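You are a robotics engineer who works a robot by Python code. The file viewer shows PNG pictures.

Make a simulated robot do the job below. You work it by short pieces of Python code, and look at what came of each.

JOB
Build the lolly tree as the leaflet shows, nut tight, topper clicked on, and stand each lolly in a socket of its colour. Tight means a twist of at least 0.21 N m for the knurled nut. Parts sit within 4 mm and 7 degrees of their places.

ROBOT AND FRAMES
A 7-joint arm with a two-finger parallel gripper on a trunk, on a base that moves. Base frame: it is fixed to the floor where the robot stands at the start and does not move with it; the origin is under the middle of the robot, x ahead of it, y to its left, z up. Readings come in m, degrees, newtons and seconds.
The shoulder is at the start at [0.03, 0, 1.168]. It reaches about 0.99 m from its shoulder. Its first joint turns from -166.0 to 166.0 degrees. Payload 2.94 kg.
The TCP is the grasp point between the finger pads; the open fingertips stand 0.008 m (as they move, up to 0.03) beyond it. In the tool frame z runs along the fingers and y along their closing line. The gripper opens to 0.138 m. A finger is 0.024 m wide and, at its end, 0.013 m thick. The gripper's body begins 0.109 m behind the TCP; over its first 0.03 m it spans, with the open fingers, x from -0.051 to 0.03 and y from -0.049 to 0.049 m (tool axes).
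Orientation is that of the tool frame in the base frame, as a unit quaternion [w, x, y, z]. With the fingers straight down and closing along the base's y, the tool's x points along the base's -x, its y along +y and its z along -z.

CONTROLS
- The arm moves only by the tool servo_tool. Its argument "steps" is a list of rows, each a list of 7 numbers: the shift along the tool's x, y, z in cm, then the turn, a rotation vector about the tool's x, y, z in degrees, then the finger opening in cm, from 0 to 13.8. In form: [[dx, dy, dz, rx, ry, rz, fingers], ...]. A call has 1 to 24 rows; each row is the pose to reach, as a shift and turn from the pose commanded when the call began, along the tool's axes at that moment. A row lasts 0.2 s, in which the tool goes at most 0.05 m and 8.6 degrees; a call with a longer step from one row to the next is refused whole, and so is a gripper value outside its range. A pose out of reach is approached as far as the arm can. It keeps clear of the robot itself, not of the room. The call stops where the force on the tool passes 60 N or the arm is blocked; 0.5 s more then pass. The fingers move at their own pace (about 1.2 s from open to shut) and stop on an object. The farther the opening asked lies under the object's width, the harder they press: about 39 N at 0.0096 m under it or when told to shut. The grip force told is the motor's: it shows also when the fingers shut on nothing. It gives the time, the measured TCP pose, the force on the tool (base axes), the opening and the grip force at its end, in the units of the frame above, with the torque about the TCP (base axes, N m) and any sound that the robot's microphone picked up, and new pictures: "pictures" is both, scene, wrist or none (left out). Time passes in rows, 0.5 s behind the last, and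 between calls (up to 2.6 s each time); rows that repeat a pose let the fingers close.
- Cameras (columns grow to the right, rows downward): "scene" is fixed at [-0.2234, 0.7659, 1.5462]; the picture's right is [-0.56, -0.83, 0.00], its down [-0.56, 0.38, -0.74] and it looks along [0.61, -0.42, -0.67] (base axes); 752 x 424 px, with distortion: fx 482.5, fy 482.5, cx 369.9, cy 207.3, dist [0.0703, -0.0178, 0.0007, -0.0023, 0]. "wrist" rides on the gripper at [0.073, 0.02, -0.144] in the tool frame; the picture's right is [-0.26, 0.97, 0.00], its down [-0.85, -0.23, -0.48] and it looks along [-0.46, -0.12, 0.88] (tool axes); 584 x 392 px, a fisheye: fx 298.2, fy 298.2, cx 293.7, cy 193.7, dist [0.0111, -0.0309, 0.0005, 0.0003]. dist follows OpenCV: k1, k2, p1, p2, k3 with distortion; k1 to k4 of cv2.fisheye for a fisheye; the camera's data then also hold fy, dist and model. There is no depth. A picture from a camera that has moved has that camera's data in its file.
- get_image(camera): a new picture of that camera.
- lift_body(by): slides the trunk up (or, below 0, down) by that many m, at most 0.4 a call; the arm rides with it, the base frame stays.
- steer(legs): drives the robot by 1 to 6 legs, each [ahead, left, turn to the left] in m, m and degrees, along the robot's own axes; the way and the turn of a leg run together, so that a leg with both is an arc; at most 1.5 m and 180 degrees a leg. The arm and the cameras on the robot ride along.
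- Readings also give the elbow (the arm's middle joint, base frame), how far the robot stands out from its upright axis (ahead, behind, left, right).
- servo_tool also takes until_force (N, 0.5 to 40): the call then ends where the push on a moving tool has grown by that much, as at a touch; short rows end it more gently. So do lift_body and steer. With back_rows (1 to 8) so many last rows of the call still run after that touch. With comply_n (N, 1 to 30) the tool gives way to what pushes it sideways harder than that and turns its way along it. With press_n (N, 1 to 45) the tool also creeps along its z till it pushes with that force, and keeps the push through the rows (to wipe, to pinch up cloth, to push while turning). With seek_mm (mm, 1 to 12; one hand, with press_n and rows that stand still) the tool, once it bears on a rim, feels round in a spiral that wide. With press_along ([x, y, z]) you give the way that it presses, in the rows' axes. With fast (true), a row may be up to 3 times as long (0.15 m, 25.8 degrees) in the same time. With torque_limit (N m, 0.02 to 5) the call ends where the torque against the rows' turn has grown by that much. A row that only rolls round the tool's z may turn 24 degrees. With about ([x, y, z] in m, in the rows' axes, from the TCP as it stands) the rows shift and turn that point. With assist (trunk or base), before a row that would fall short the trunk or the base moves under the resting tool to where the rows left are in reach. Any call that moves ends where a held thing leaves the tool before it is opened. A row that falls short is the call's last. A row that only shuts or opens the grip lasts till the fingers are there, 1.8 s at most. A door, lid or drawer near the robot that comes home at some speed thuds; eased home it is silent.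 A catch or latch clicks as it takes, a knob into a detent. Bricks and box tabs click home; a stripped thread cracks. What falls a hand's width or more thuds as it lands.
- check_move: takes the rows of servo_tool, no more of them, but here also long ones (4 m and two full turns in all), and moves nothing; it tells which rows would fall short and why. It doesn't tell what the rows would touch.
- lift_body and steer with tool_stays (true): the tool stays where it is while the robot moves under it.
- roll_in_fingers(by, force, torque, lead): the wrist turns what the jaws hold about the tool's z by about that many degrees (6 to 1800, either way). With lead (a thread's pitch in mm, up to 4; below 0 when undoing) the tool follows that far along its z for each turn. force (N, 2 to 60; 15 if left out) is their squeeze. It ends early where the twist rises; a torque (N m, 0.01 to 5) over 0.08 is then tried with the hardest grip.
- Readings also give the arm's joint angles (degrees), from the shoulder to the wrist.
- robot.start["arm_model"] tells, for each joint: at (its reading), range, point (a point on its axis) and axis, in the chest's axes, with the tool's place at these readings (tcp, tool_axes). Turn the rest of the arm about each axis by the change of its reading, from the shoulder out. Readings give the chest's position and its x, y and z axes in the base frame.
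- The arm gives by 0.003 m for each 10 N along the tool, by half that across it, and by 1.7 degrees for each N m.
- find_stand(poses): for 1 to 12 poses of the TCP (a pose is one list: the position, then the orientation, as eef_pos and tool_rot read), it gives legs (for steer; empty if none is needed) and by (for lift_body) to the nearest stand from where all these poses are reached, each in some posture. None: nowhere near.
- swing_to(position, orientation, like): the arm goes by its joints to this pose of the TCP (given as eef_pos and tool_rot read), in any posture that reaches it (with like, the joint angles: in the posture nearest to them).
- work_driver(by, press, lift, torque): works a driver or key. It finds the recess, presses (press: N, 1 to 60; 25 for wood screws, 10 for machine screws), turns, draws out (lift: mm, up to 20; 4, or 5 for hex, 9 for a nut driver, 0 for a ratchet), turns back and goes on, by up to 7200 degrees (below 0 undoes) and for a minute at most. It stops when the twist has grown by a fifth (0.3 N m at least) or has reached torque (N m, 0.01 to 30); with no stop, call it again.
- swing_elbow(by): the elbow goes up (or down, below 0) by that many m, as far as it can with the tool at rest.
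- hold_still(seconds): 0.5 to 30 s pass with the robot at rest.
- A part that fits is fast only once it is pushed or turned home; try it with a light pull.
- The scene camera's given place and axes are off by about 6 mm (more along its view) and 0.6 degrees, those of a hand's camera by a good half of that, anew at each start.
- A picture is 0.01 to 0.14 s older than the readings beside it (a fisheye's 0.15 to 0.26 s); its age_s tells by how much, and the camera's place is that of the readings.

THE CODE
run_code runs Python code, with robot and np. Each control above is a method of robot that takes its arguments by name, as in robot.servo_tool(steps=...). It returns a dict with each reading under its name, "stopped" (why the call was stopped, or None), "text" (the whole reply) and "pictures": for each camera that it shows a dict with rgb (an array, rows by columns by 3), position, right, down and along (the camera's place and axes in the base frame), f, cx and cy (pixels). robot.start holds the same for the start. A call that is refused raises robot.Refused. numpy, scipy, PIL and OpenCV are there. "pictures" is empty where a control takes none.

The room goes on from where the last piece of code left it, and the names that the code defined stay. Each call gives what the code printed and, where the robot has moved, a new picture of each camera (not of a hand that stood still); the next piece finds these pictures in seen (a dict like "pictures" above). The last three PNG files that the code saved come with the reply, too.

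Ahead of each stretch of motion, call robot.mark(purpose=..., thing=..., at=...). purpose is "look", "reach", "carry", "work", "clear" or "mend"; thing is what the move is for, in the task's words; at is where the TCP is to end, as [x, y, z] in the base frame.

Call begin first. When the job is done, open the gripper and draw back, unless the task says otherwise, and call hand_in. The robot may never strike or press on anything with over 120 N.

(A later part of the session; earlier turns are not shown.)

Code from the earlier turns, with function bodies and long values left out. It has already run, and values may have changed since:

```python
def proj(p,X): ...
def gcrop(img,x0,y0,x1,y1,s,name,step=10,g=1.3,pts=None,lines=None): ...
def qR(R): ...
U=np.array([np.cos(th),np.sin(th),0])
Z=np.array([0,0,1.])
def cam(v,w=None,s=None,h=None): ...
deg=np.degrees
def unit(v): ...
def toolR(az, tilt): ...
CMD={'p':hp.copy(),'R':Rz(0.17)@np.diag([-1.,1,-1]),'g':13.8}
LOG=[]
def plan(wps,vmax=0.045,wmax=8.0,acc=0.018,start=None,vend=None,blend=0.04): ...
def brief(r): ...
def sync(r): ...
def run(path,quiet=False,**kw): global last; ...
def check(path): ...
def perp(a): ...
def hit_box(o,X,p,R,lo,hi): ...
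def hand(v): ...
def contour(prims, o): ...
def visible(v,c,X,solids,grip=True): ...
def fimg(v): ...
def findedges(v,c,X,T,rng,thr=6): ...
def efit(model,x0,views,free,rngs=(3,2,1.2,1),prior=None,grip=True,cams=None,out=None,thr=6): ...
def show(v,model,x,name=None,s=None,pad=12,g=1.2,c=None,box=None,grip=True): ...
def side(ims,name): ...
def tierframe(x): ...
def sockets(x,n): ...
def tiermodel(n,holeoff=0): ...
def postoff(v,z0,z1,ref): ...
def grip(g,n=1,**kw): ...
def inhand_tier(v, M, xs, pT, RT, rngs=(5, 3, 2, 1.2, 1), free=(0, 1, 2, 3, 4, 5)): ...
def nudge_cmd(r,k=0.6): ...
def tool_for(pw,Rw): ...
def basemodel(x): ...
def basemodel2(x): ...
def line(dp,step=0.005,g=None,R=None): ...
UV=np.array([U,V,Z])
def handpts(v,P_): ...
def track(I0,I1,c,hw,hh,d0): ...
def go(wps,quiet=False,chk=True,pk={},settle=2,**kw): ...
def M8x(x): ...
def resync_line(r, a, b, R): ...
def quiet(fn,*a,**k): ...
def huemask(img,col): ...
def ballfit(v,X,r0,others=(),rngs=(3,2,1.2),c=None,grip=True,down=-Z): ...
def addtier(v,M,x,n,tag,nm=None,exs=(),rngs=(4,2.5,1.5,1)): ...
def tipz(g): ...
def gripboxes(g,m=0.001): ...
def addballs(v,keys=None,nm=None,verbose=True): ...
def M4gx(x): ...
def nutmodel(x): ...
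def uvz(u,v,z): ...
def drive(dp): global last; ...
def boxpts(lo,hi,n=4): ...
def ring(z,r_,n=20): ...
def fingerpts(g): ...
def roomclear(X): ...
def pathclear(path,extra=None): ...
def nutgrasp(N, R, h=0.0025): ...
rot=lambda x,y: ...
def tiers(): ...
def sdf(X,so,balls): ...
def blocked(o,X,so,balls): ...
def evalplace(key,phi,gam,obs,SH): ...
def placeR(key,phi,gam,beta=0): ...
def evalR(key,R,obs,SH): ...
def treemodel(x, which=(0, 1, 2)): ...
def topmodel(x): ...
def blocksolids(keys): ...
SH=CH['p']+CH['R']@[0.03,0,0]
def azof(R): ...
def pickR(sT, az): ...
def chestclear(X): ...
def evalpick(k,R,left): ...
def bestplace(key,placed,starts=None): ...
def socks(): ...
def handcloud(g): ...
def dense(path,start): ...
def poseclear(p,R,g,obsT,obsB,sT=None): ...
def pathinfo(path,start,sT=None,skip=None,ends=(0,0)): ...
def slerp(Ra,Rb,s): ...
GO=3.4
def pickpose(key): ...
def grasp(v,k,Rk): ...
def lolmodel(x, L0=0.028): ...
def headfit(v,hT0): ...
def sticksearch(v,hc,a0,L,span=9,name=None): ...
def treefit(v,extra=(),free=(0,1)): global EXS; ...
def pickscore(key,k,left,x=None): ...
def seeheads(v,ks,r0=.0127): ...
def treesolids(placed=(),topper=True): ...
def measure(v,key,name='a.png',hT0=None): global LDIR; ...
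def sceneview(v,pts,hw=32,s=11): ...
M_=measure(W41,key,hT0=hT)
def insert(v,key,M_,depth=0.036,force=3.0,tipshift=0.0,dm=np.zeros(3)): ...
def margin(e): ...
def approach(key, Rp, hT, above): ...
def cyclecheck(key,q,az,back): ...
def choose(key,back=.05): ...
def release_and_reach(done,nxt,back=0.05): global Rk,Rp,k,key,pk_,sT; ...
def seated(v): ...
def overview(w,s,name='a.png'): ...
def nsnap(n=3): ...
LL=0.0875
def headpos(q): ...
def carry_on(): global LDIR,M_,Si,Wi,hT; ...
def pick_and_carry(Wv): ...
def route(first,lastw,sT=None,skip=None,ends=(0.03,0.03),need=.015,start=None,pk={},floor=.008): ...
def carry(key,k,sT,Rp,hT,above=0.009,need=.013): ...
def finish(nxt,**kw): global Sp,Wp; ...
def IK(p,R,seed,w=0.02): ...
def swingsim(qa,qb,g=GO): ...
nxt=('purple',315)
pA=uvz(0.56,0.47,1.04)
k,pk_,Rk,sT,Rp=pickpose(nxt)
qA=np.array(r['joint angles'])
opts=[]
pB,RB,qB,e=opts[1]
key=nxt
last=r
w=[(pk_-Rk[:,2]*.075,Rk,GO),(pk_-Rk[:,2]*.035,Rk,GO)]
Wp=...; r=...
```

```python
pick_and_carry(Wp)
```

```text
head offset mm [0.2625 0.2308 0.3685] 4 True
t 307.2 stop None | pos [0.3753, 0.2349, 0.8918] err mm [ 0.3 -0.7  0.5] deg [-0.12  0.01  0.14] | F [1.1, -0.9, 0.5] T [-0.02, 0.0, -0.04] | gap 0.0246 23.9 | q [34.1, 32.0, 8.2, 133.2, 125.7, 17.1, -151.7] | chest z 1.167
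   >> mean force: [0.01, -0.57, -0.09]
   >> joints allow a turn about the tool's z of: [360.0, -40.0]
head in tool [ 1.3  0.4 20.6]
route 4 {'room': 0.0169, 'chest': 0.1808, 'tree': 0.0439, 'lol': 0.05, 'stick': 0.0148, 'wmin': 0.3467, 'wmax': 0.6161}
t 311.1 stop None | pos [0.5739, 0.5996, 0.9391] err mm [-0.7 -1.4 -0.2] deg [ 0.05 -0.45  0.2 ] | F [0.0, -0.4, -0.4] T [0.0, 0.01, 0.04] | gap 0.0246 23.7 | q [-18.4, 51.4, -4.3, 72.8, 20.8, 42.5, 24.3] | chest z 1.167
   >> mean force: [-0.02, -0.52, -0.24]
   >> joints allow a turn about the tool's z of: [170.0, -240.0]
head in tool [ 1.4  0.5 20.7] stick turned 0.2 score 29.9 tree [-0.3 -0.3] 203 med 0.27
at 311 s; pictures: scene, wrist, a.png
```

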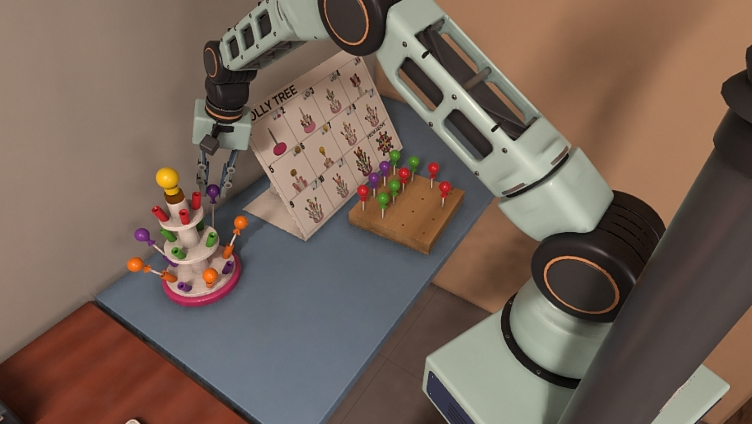

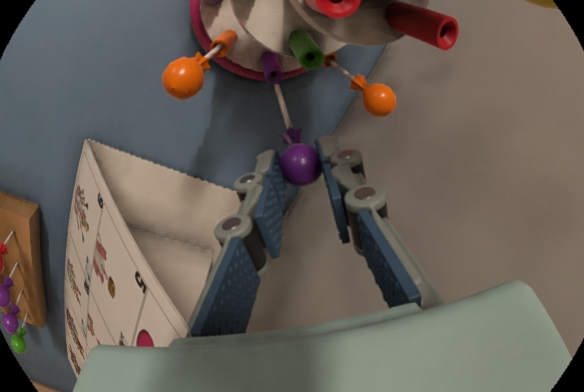

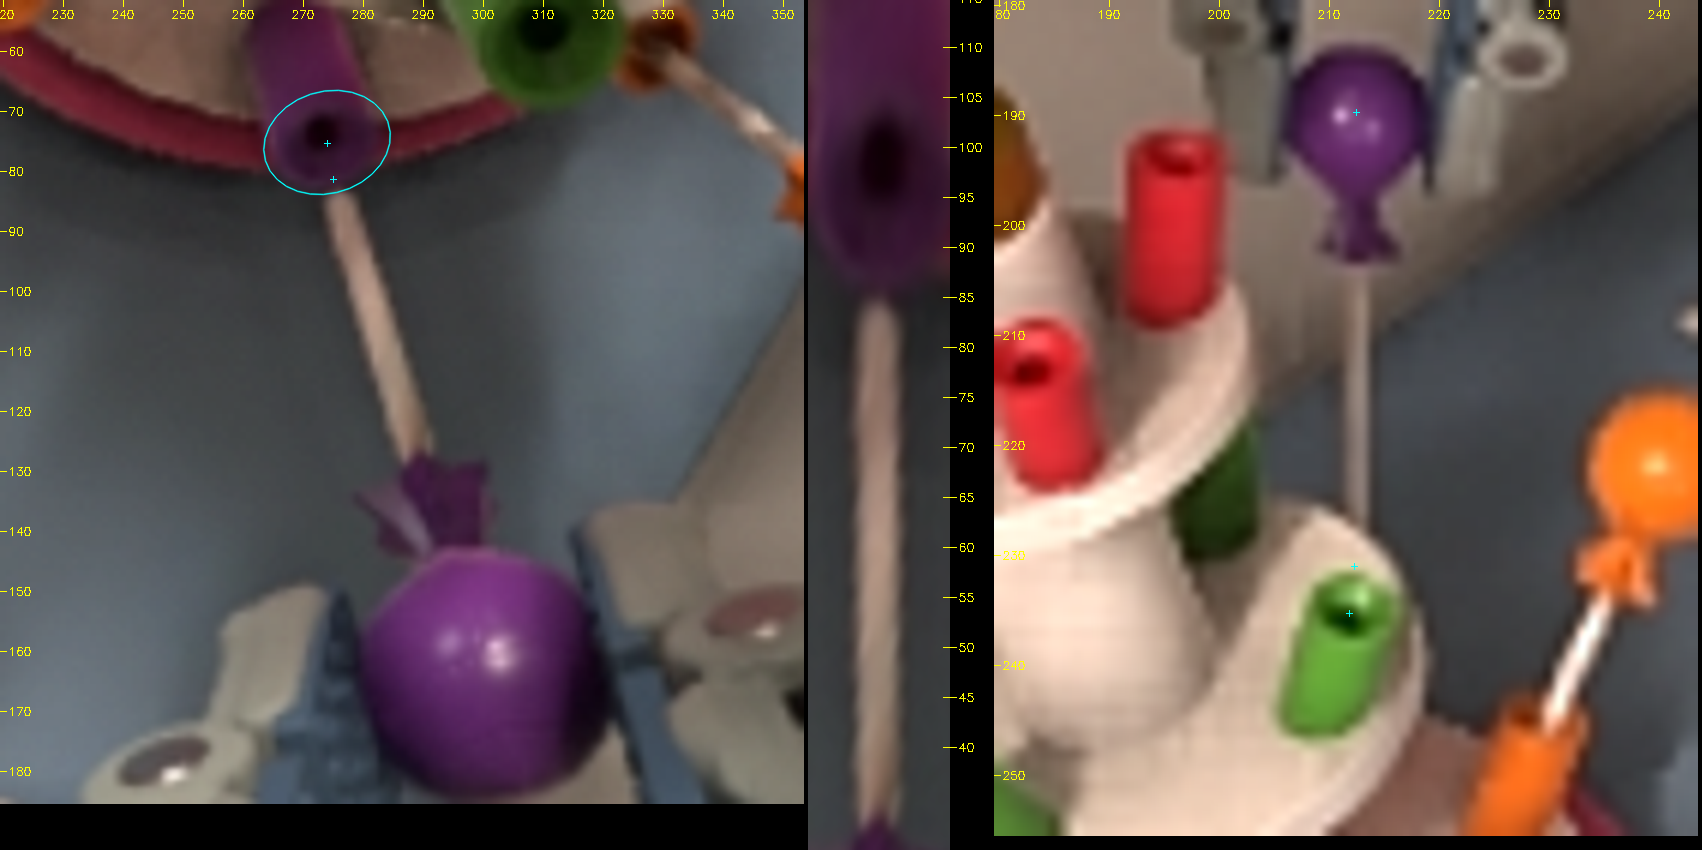

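```python
import inspect
print(finish(('purple',135), tipshift=-0.002))
```

```text
tip above mouth 9.5 mm, off axis [-0.6 -0.7  0.3] angle 1.3
t 313.9 stop stopped in row 11: the force on the tool changed by as much as was asked; the commanded pose now lies on the row's line, as far along as the tool got | pos [0.5635, 0.6135, 0.9062] err mm [ 3.5 -3.3  8.5] deg [ 0.16 -0.04  0.01] | F [-0.3, -0.4, 0.0] T [-0.03, -0.01, 0.01] | gap 0.0246 23.8 | q [-18.8, 53.9, -3.2, 73.7, 21.6, 39.9, 24.3] | chest z 1.167
   >> joints allow a turn about the tool's z of: [170.0, -240.0]
   >> stopped in row 11: the force on the tool changed by as much as was asked; the commanded pose now lies on the row's line, as far along as the tool got
depth of tip in socket 28.3 mm
[36. 15.  0.] {'wmax': 0.592, 'wmin': 0.592, 'room': 0.082, 'tree': 0.02, 'vis': 1.0, 'tilt': 40.962, 'azy': -11.877, 'ys': 0.089}
('purple', 135) (1, 3) -14 {'lol': 0.008, 'room': 0.05, 'chest': 0.304, 'wmin': 0.462, 'wmax': 0.483}
route 4 {'room': 0.0154, 'chest': 0.2954, 'tree': 0.0215, 'lol': 0.0141, 'wmin': 0.4598, 'wmax': 0.6003}
t 317.5 stop None | pos [0.4599, 0.2854, 0.9277] err mm [-1.   0.6  0.6] deg [0.36 0.15 0.15] | F [-0.3, 1.0, -0.9] T [-0.03, -0.02, -0.01] | gap 0.0342 0.1 | q [0.9, 33.6, -9.1, 109.4, 9.9, 22.8, -2.6] | chest z 1.167
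   >> mean force: [-0.28, -0.06, 0.26]
   >> joints allow a turn about the tool's z of: [220.0, -230.0]
{('orange', 180): ([-0.2, -0.1], 47), ('orange', 0): ([-2.1, -1.9], 32), ('orange', 90): ([-0.3, -0.1], 37), ('orange', 270): ([-0.3, 1.0], 37), ('purple', 45): ([-0.0, -0.5], 35), ('purple', 315): ([-0.2, -0.5], 34)}
True
at 318 s; pictures: scene, wrist, b.png
```

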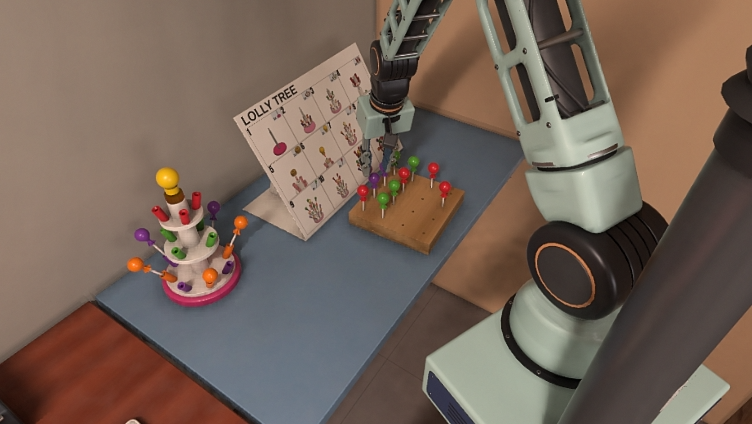

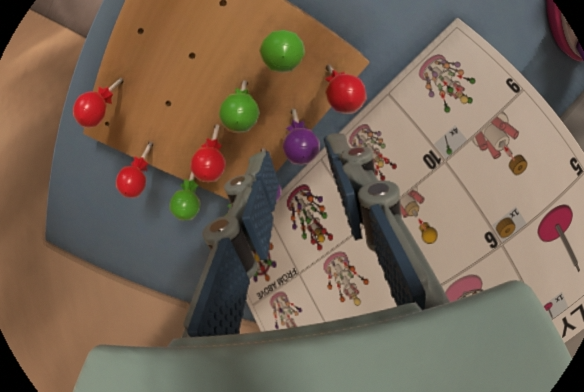

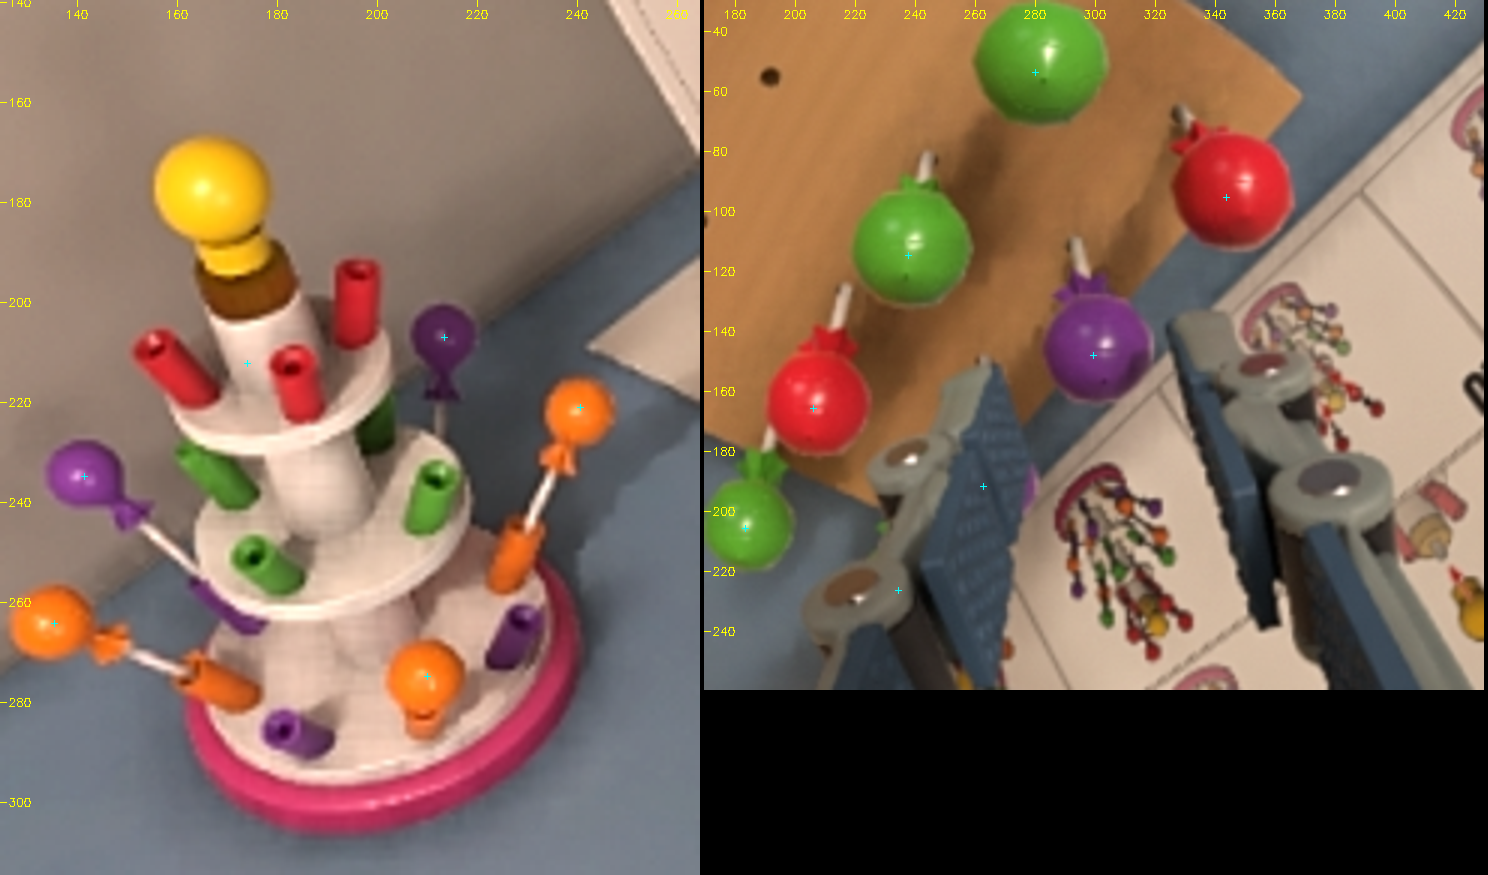

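```python
pick_and_carry(Wp)
```

```text
head offset mm [-0.7637  1.8888 -0.9055] 5 True
t 319.6 stop None | pos [0.4693, 0.2839, 0.8914] err mm [ 0.2 -0.1 -0.8] deg [-0.18 -0.22  0.03] | F [0.6, -0.5, -1.0] T [0.0, -0.01, 0.04] | gap 0.0237 20.6 | q [1.7, 38.7, -8.0, 108.0, 10.6, 18.7, -2.9] | chest z 1.167
   >> mean force: [0.12, 0.1, -0.12]
   >> joints allow a turn about the tool's z of: [220.0, -230.0]
head in tool [ 1.2  0.1 20.5]
route 4 {'room': 0.1035, 'chest': 0.2719, 'tree': 0.0197, 'lol': 0.05, 'stick': 0.0103, 'wmin': 0.4435, 'wmax': 0.5929}
t 323.8 stop None | pos [0.4084, 0.7705, 0.9337] err mm [ 0.  -0.  -2.1] deg [ 0.   -0.23  0.1 ] | F [0.4, 0.0, -0.2] T [-0.02, -0.01, -0.02] | gap 0.0237 20.6 | q [-76.4, 58.8, -32.3, 78.6, -18.8, 48.1, 77.3] | chest z 1.167
   >> mean force: [0.36, 0.4, -0.19]
   >> joints allow a turn about the tool's z of: [140.0, -270.0]
head in tool [ 1.9  0.4 20.8] stick turned 1.5 score 23.8 tree [0.2 0.8] 304 med 0.32
at 324 s; pictures: scene, wrist, a.png
```

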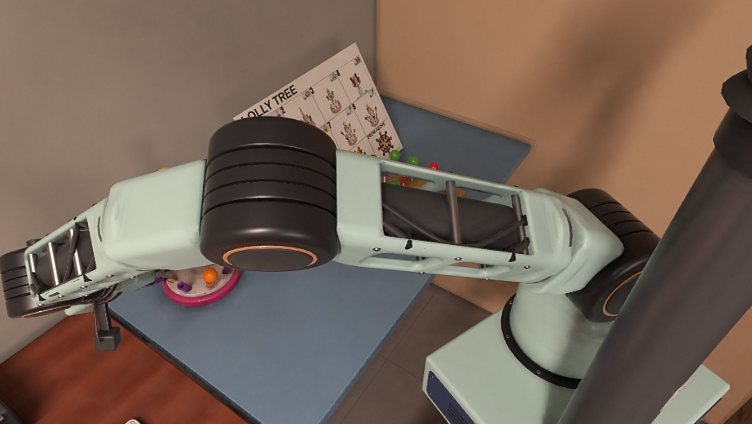

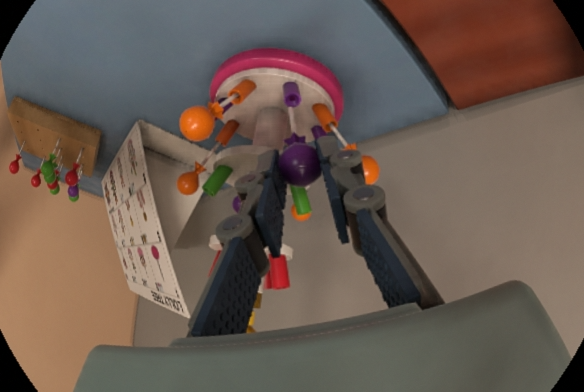

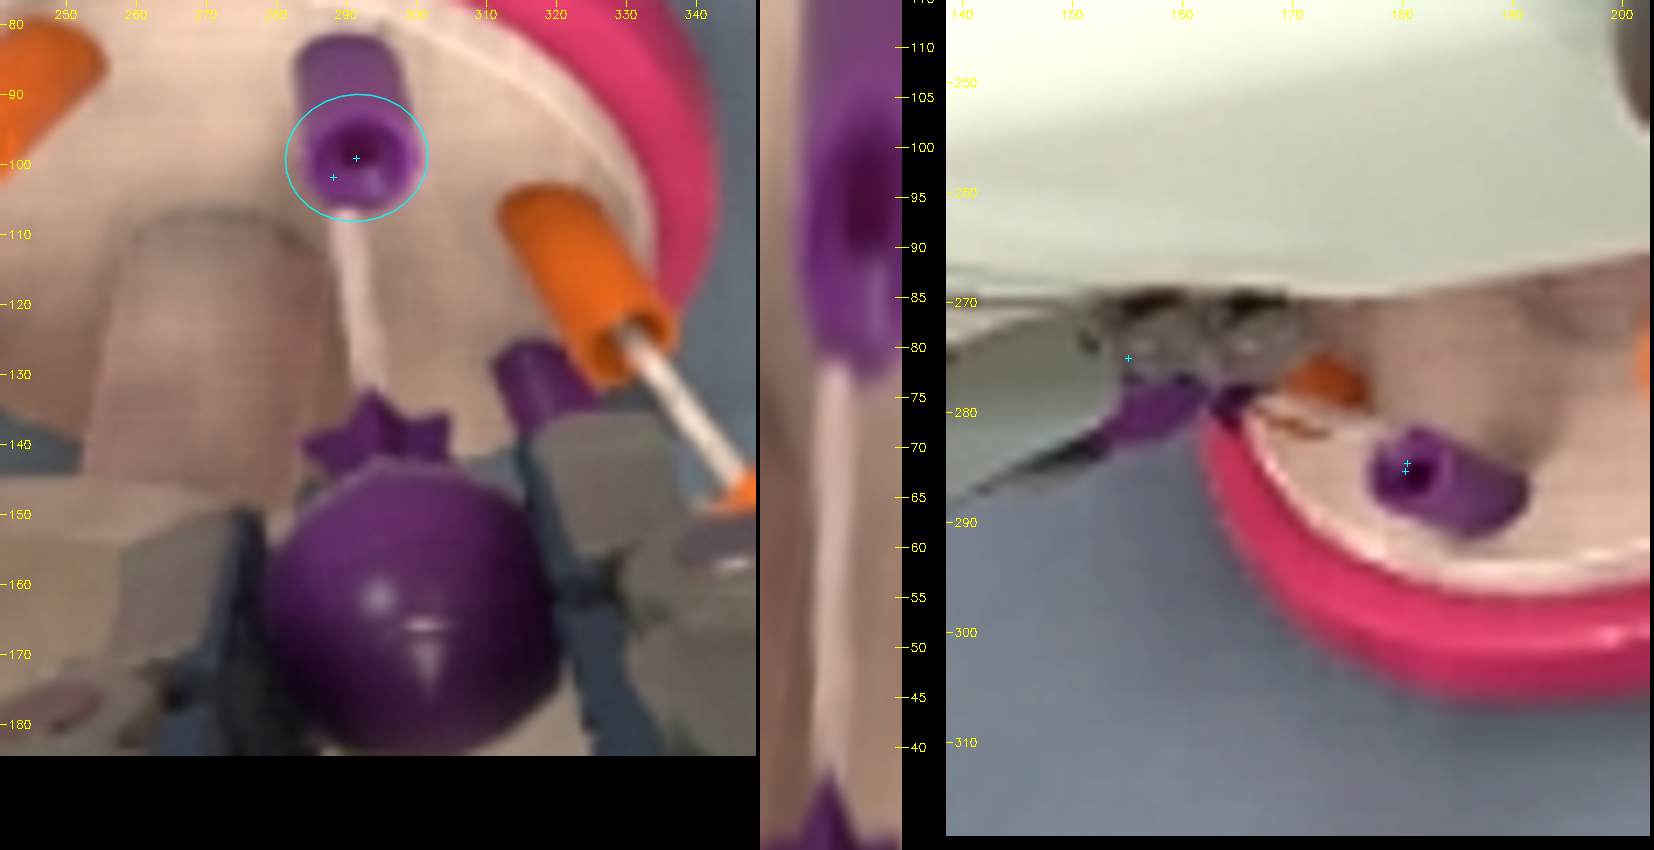

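```python
def swung(v,M_,tipshift):
    a1=M_['a1']; tip=M_['base']-a1*LL
    c=cam(v)['position']; d=unit(tip-a1*tipshift-c); b=(M_['base']-c)@d; q=b*b-(np.linalg.norm(M_['base']-c)**2-LL**2); tip=c+d*(b+np.sqrt(max(q,0))); return tip,unit(M_['base']-tip)
p,R=hand(Wi); m,a=socks()[key]
for ts in [0,-.004,-.009]:
    tip,a1=swung(Wi,M_,ts); h=(tip-M_['m'])@a
    print(ts,np.round(R.T@(tip-M_['m']-h*a)*1e3,1),round(h*1e3,1),deg(np.arccos(a1@a)),proj(cam(Wi),[tip]))
W2,S2=nsnap(8)
t9,a9=swung(Wi,M_,-.009)
side([sceneview(S2,[M_['m']]),sceneview(S2,[M_['m'],M_['tip'],t9,M_['hc']])],'a.png')
```

```text
0 [ 1.2 -2.9 -0.3] 6.0 1.377979929206437 [[288.1966 101.8076]]
-0.004 [-0.7 -3.1  0.2] 6.1 1.9831890664350091 [[288.5709 103.83  ]]
-0.009 [-3.1 -3.4  0.8] 6.2 3.3663724285290155 [[289.0535 106.4404]]
at 324 s; pictures: a.png
```

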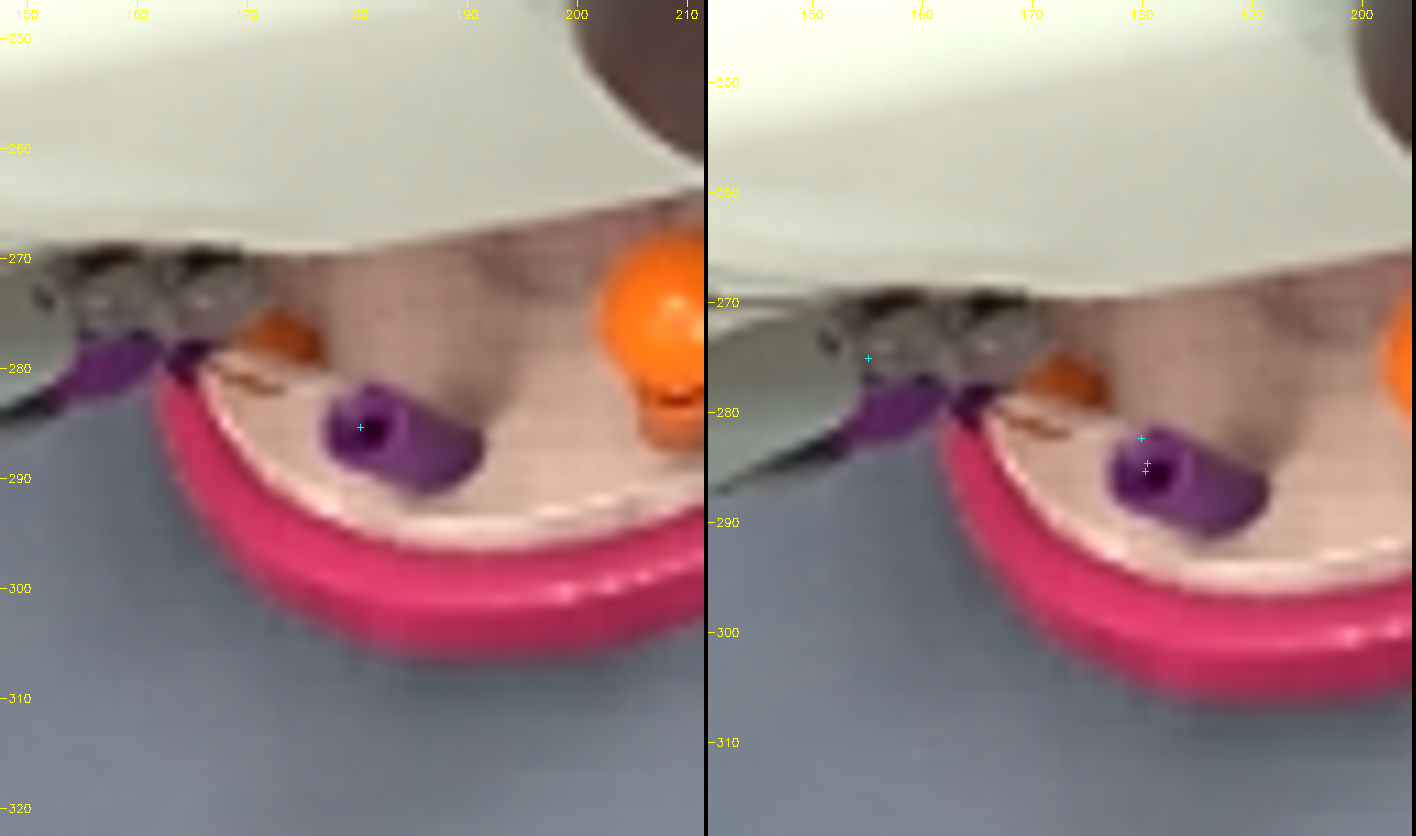

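```python
cw=cam(W2); cs=cam(S2)
print([n for n in ['ray','unproj','pix2ray','backproj','tri'] if n in globals()])
pw=cw['position']; d=unit(t9-pw); L0=np.linalg.norm(t9-pw)
for dl in [-.012,-.008,-.004,0,.004]:
    q=pw+d*(L0+dl); h=(q-M_['m'])@a
    print(dl,np.round(proj(cs,[q])[0],1),'len',round(np.linalg.norm(q-M_['hc'])*1e3,1),'h',round(h*1e3,1),np.round(R.T@(q-M_['m']-h*a)*1e3,1))
side([gcrop(S2['rgb'],160,270,195,295,22,None,5,1.0),gcrop(W2['rgb'],270,85,315,145,12,None,5,1.2)],'a.png')
```

```text
['ray', 'tri']
-0.012 [177.7 284. ] len 76.7 h 16.9 [ 2.1 -2.6 -0.6]
-0.008 [178.5 283.4] len 80.3 h 13.3 [ 0.4 -2.8 -0.1]
-0.004 [179.2 282.9] len 83.9 h 9.7 [-1.3 -3.1  0.4]
0 [179.9 282.4] len 87.5 h 6.2 [-3.1 -3.4  0.8]
0.004 [180.6 281.8] len 91.2 h 2.6 [-4.8 -3.7  1.3]
at 324 s; pictures: a.png
```

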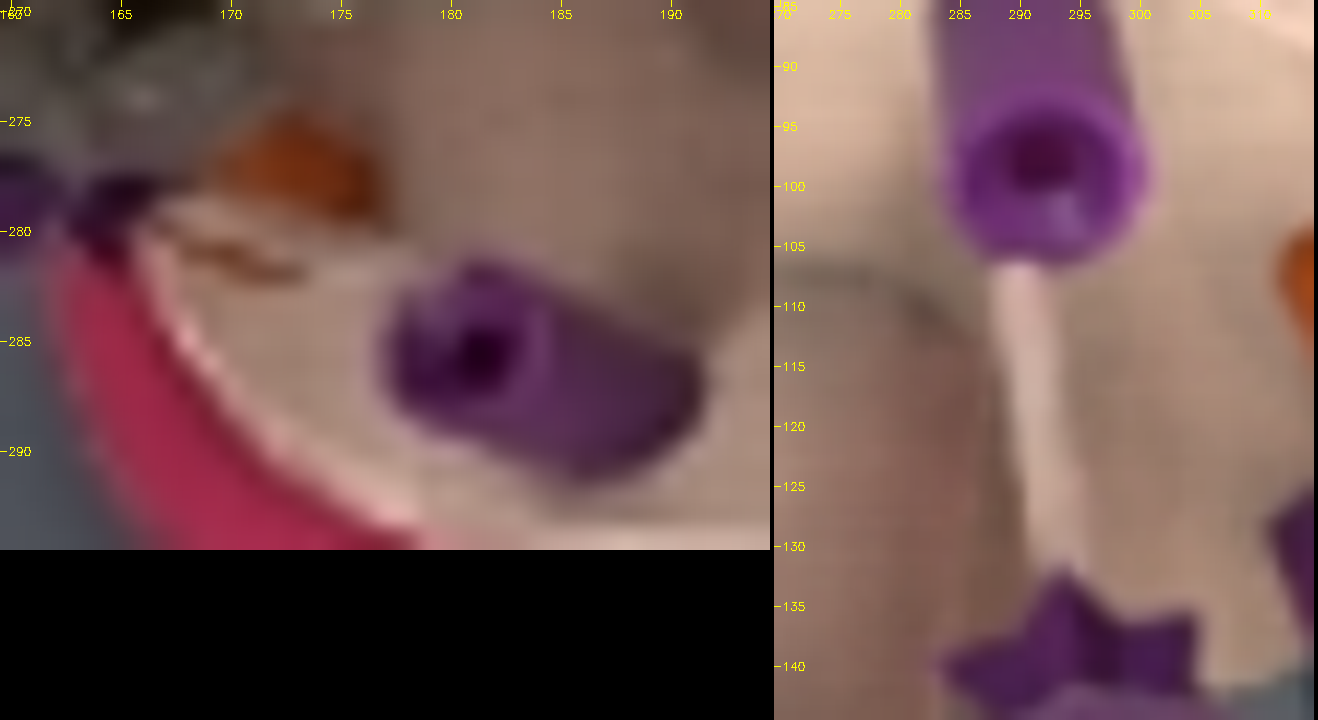

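```python
print(finish(('purple',225), tipshift=-0.009))
```

```text
tip above mouth 6.2 mm, off axis [-3.1 -3.4  0.8] angle 3.4
t 326.7 stop stopped in row 12: the force on the tool changed by as much as was asked; the commanded pose now lies on the row's line, as far along as the tool got | pos [0.4229, 0.7595, 0.9003] err mm [-1.3  2.8  4.2] deg [-0.42 -0.29  0.26] | F [0.0, 0.6, 0.5] T [-0.05, -0.01, -0.02] | gap 0.0237 20.3 | q [-73.2, 61.2, -30.9, 78.3, -17.7, 44.5, 76.3] | chest z 1.167
   >> joints allow a turn about the tool's z of: [140.0, -270.0]
   >> stopped in row 12: the force on the tool changed by as much as was asked; the commanded pose now lies on the row's line, as far along as the tool got
depth of tip in socket 31.7 mm
[-33.  15.   0.] {'wmax': 0.374, 'wmin': 0.355, 'room': 0.082, 'tree': 0.022, 'vis': 1.0, 'tilt': 41.315, 'azy': 15.256, 'ys': 0.003}
('purple', 225) (2, 3) -14 {'lol': 0.008, 'room': 0.05, 'chest': 0.335, 'wmin': 0.491, 'wmax': 0.512}
route 4 {'room': 0.0789, 'chest': 0.2698, 'tree': 0.0135, 'lol': 0.017, 'wmin': 0.4341, 'wmax': 0.5881}
t 331.2 stop None | pos [0.4821, 0.2407, 0.928] err mm [-0.8  0.6  0.9] deg [-0.14 -0.14 -0.03] | F [-0.1, 0.2, -0.1] T [0.0, 0.02, 0.01] | gap 0.0336 0.1 | q [10.6, 36.4, -2.5, 103.3, 2.5, 25.2, -0.5] | chest z 1.167
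   >> mean force: [0.27, 0.29, 0.02]
   >> joints allow a turn about the tool's z of: [220.0, -220.0]
{('orange', 180): ([-0.2, -0.0], 46), ('orange', 0): ([-0.8, -4.2], 31), ('orange', 90): ([-0.3, -0.1], 37), ('orange', 270): ([-0.3, 0.9], 37), ('purple', 45): ([-0.1, -0.5], 35), ('purple', 315): ([-0.2, -0.5], 34), ('purple', 135): ([0.7, -0.4], 48)}
True
at 331 s; pictures: scene, wrist, b.png
```

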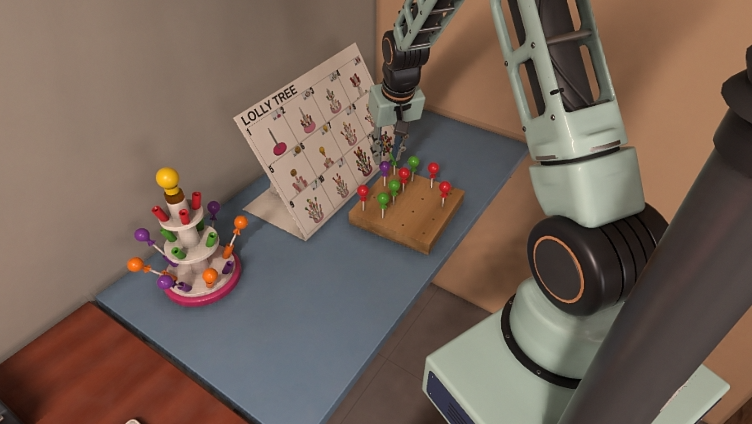

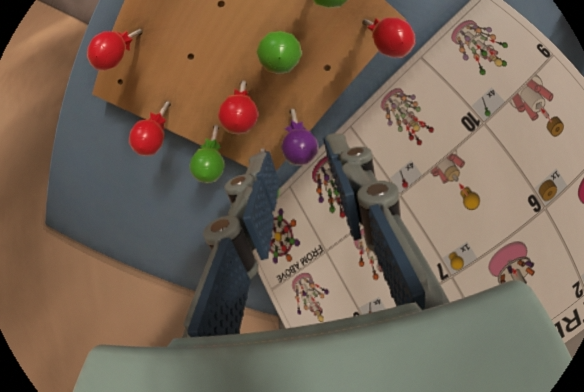

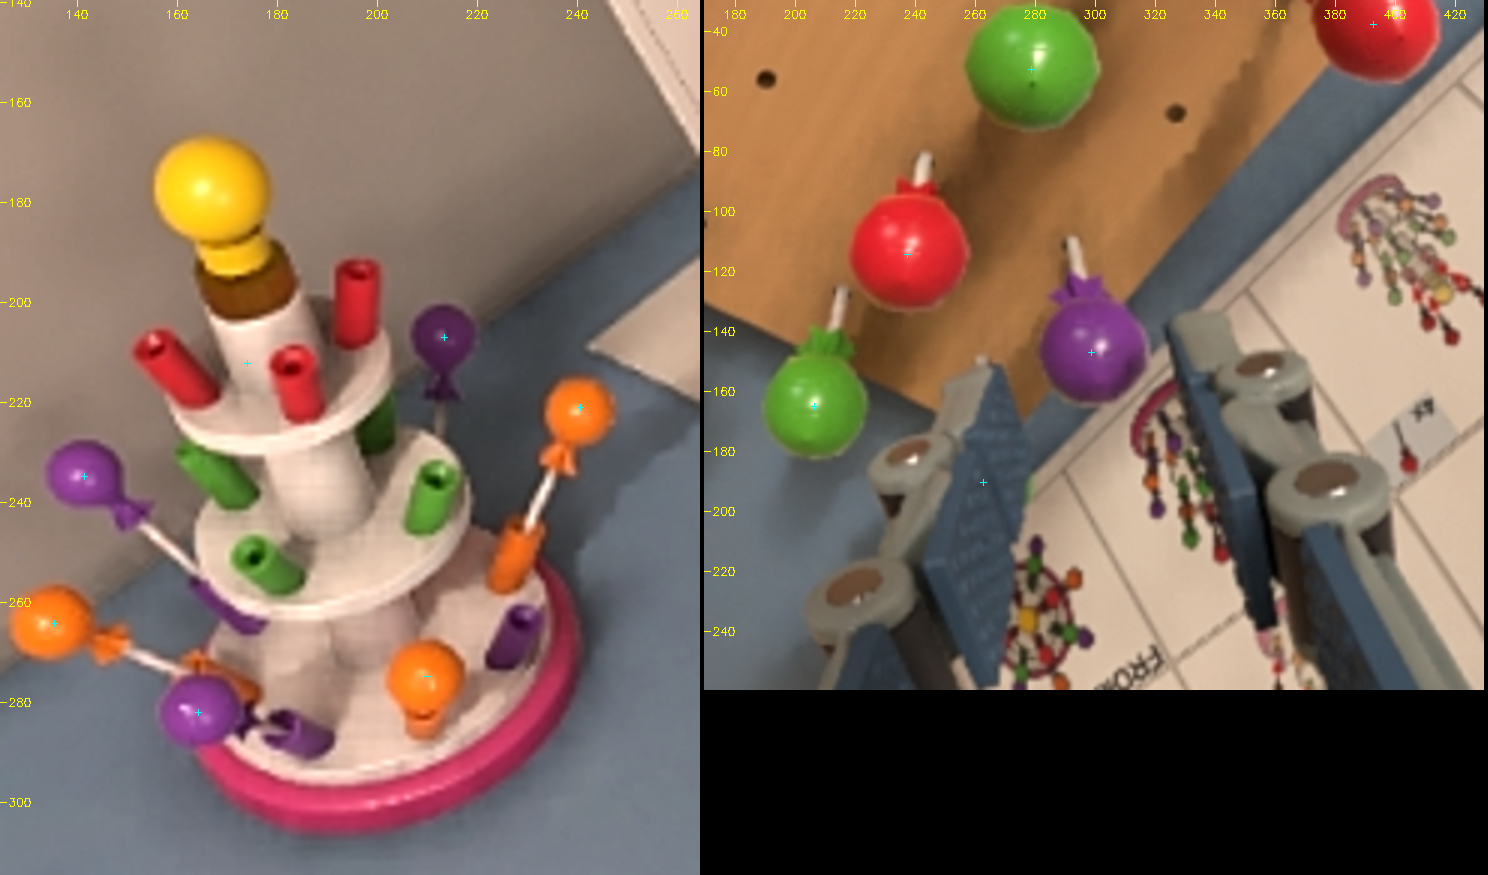

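```python
pick_and_carry(Wp)
```

```text
head offset mm [-0.0707  0.6962 -0.2359] 4 True
t 333.2 stop None | pos [0.491, 0.2392, 0.8936] err mm [-0.6  0.9  0.9] deg [-0.09  0.05 -0.07] | F [-0.3, -0.5, -0.1] T [-0.03, 0.08, 0.0] | gap 0.024 24.1 | q [10.9, 41.4, -2.3, 101.3, 2.7, 22.3, -0.6] | chest z 1.167
   >> mean force: [-0.17, -0.02, 0.03]
   >> joints allow a turn about the tool's z of: [220.0, -220.0]
head in tool [ 1.   0.4 20.4]
route 3 {'room': 0.1033, 'chest': 0.1771, 'tree': 0.05, 'lol': 0.05, 'stick': 0.0236, 'wmin': 0.3357, 'wmax': 0.5086}
t 336.7 stop None | pos [0.4096, 0.5988, 0.9351] err mm [ 0.5  0.2 -0.6] deg [-0.07 -0.24 -0.1 ] | F [-0.3, -0.1, -0.5] T [-0.04, 0.02, -0.01] | gap 0.024 23.9 | q [6.6, 34.8, 32.6, 131.7, 15.3, -23.5, -11.7] | chest z 1.167
   >> mean force: [0.08, 0.19, -0.29]
   >> joints allow a turn about the tool's z of: [280.0, -310.0]
head in tool [ 1.2 -0.2 20.5] stick turned 0.4 score 22.5 tree [-0.7 -0.7] 333 med 0.21
at 337 s; pictures: scene, wrist, a.png
```

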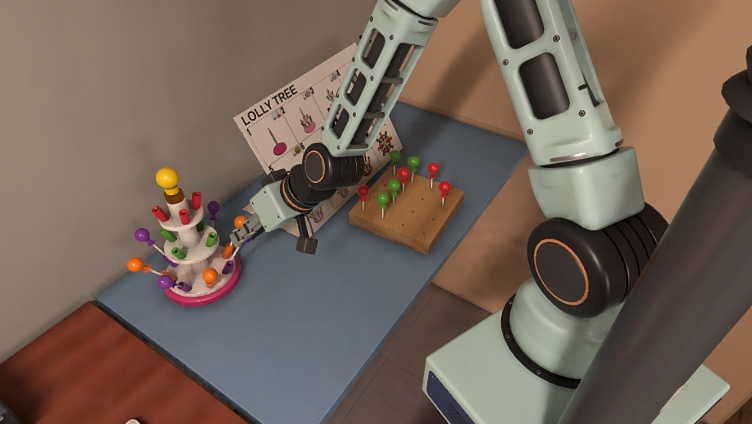

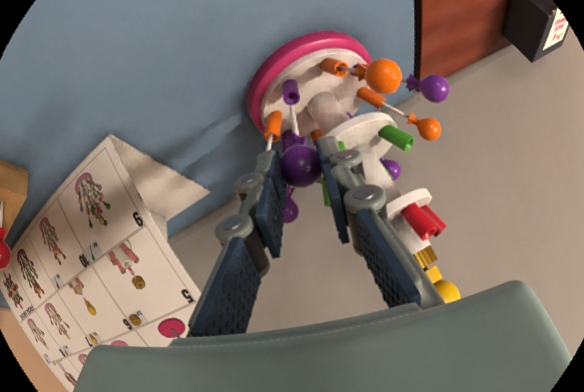

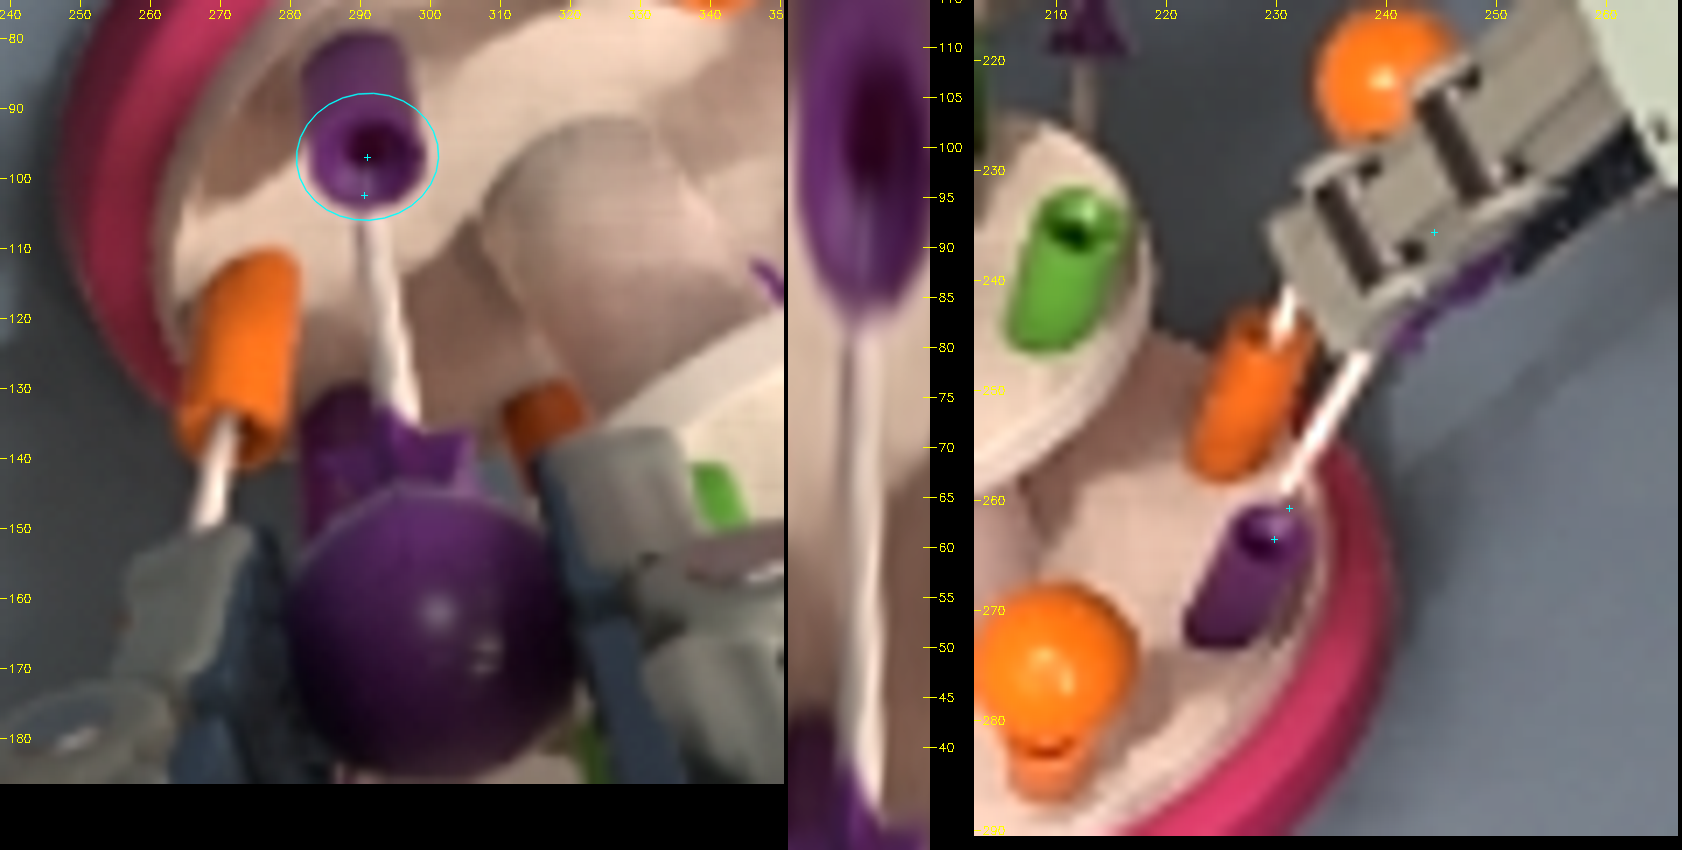

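```python
print(finish(('green',45), tipshift=-0.004))
```

```text
tip above mouth 8.4 mm, off axis [-2.8 -1.3  0.8] angle 1.6
t 339.6 stop stopped in row 12: the force on the tool changed by as much as was asked; the commanded pose now lies on the row's line, as far along as the tool got | pos [0.421, 0.6118, 0.9013] err mm [-2.6 -2.7  7.3] deg [-0.03 -0.01  0.  ] | F [1.0, -0.7, 0.3] T [0.03, -0.02, -0.04] | gap 0.024 24.6 | q [3.8, 41.4, 30.5, 127.4, 14.7, -24.8, -12.8] | chest z 1.167
   >> joints allow a turn about the tool's z of: [280.0, -310.0]
   >> stopped in row 12: the force on the tool changed by as much as was asked; the commanded pose now lies on the row's line, as far along as the tool got
depth of tip in socket 30.3 mm
[172.  35.  -6.] {'wmax': 0.673, 'wmin': 0.656, 'room': 0.03, 'tree': 0.019, 'vis': 0.444, 'tilt': 13.115, 'azy': 43.766, 'ys': -3.388}
('green', 45) (3, 3) 36 {'lol': 0.013, 'room': 0.046, 'chest': 0.319, 'wmin': 0.502, 'wmax': 0.518}
route 3 {'room': 0.0749, 'chest': 0.1785, 'tree': 0.0146, 'lol': 0.0176, 'wmin': 0.3361, 'wmax': 0.5062}
t 343.6 stop None | pos [0.4914, 0.1761, 0.9197] err mm [-0.7  0.5  0.4] deg [-0.03  0.16  0.06] | F [0.0, -0.9, 0.2] T [-0.01, -0.02, -0.01] | gap 0.0335 0.1 | q [72.1, 61.2, 57.5, 100.6, -36.6, 25.9, -45.8] | chest z 1.167
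   >> mean force: [0.41, 0.26, -0.4]
   >> joints allow a turn about the tool's z of: [290.0, -150.0]
{('orange', 180): ([-0.2, -0.0], 47), ('orange', 0): ([-1.8, -1.7], 33), ('orange', 90): ([-0.3, -0.1], 37), ('orange', 270): ([-0.3, 0.8], 37), ('purple', 45): ([-0.1, -0.5], 35), ('purple', 315): ([-0.2, -0.5], 34), ('purple', 135): ([0.7, -0.4], 48), ('purple', 225): ([-0.4, 0.3], 46)}
True
at 344 s; pictures: scene, wrist, b.png
```

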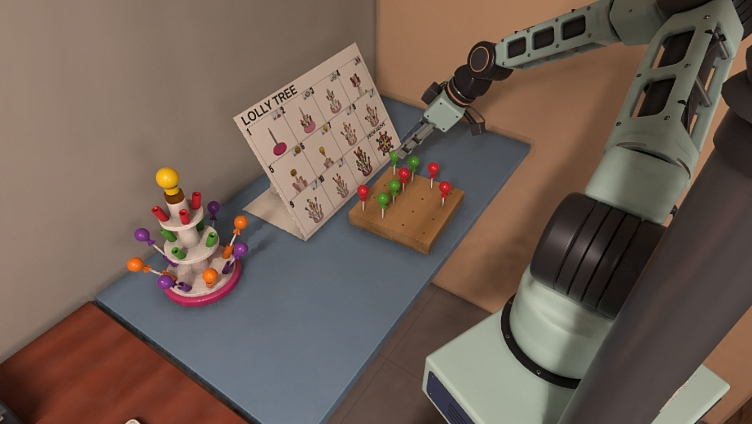

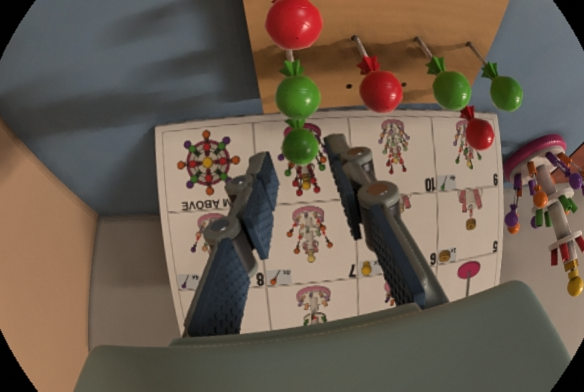

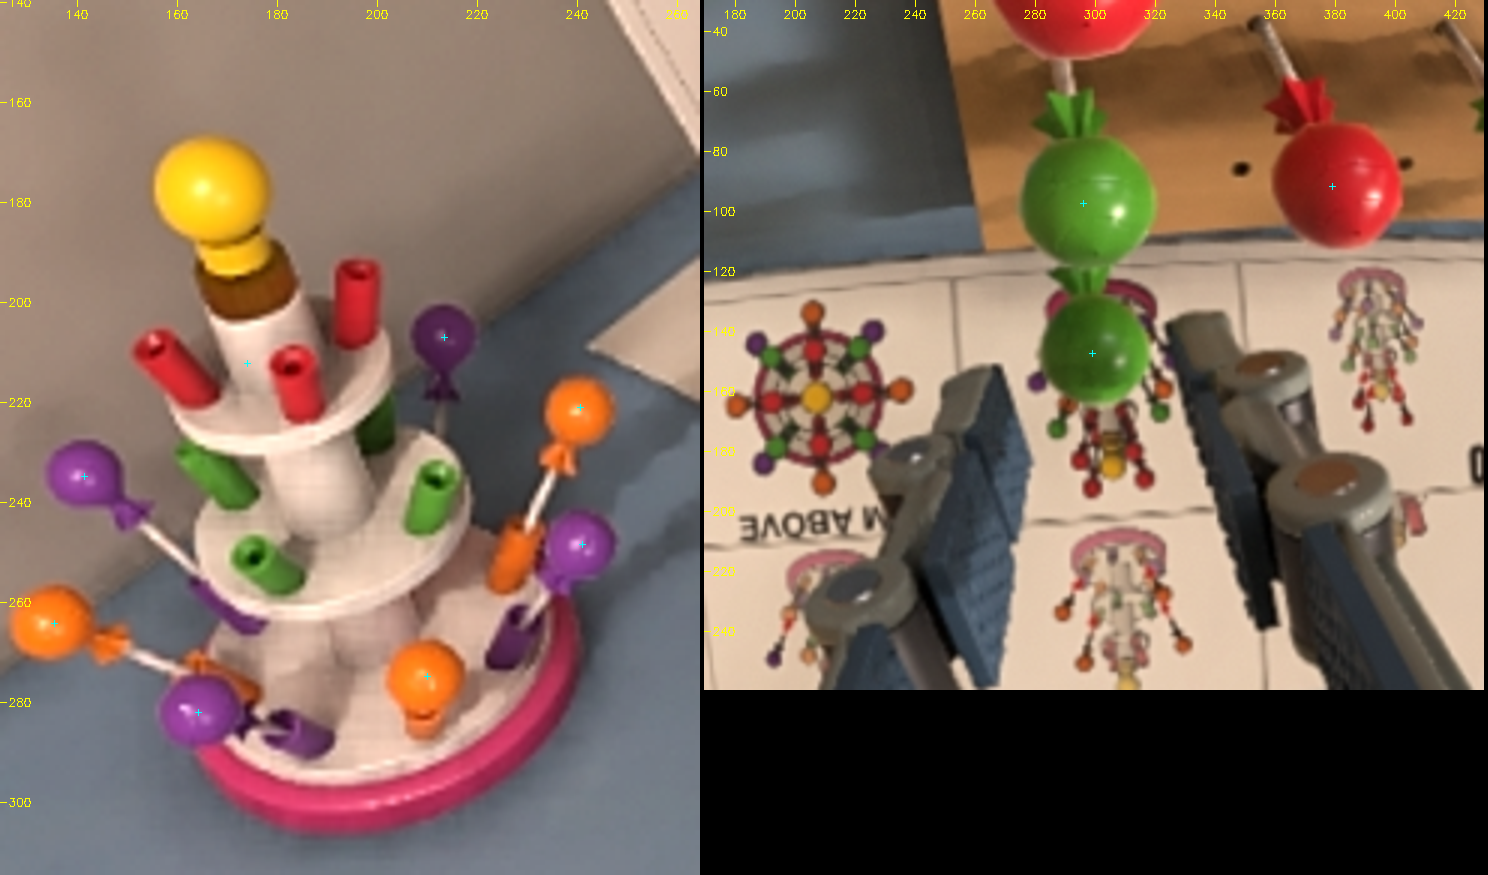

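```python
print([k_ for k_ in last.keys()])
el=[k_ for k_ in last.keys() if 'elbow' in k_][0]
for r in LOG[-8:]:
    e=np.array(r[el]); print(np.round(e,3),'uv',np.round(UV@e,3))
print('shoulder',SH,UV@SH)
print(check([(pk_,Rk,GO),(pk_+Z*.12,Rk,GO)]))
```

```text
['stopped', 'text', 't', 'eef_pos', 'tool_rot', 'ft_force', 'mean force', 'torque', 'finger_gap', 'grasp_force', 'joint angles', 'elbow', "joints allow a turn about the tool's z of", 'trunk travel left (down, up)', 'robot x, y, heading', 'stands out', 'chest position', 'chest axes', 'pictures']
[0.041 0.677 1.313] uv [0.286 0.615 1.313]
[0.042 0.682 1.316] uv [0.288 0.619 1.316]
[0.168 0.322 1.433] uv [0.274 0.238 1.433]
[0.192 0.316 1.414] uv [0.294 0.224 1.414]
[0.162 0.359 1.442] uv [0.282 0.275 1.442]
[0.194 0.366 1.416] uv [0.315 0.27  1.416]
[0.194 0.366 1.418] uv [0.314 0.27  1.418]
[0.06  0.066 1.322] uv [0.081 0.04  1.322]
shoulder [-0.0672  0.3664  1.17  ] [0.0711 0.3657 1.17  ]
every row is in reach
at 344 s; pictures: scene, wrist
```

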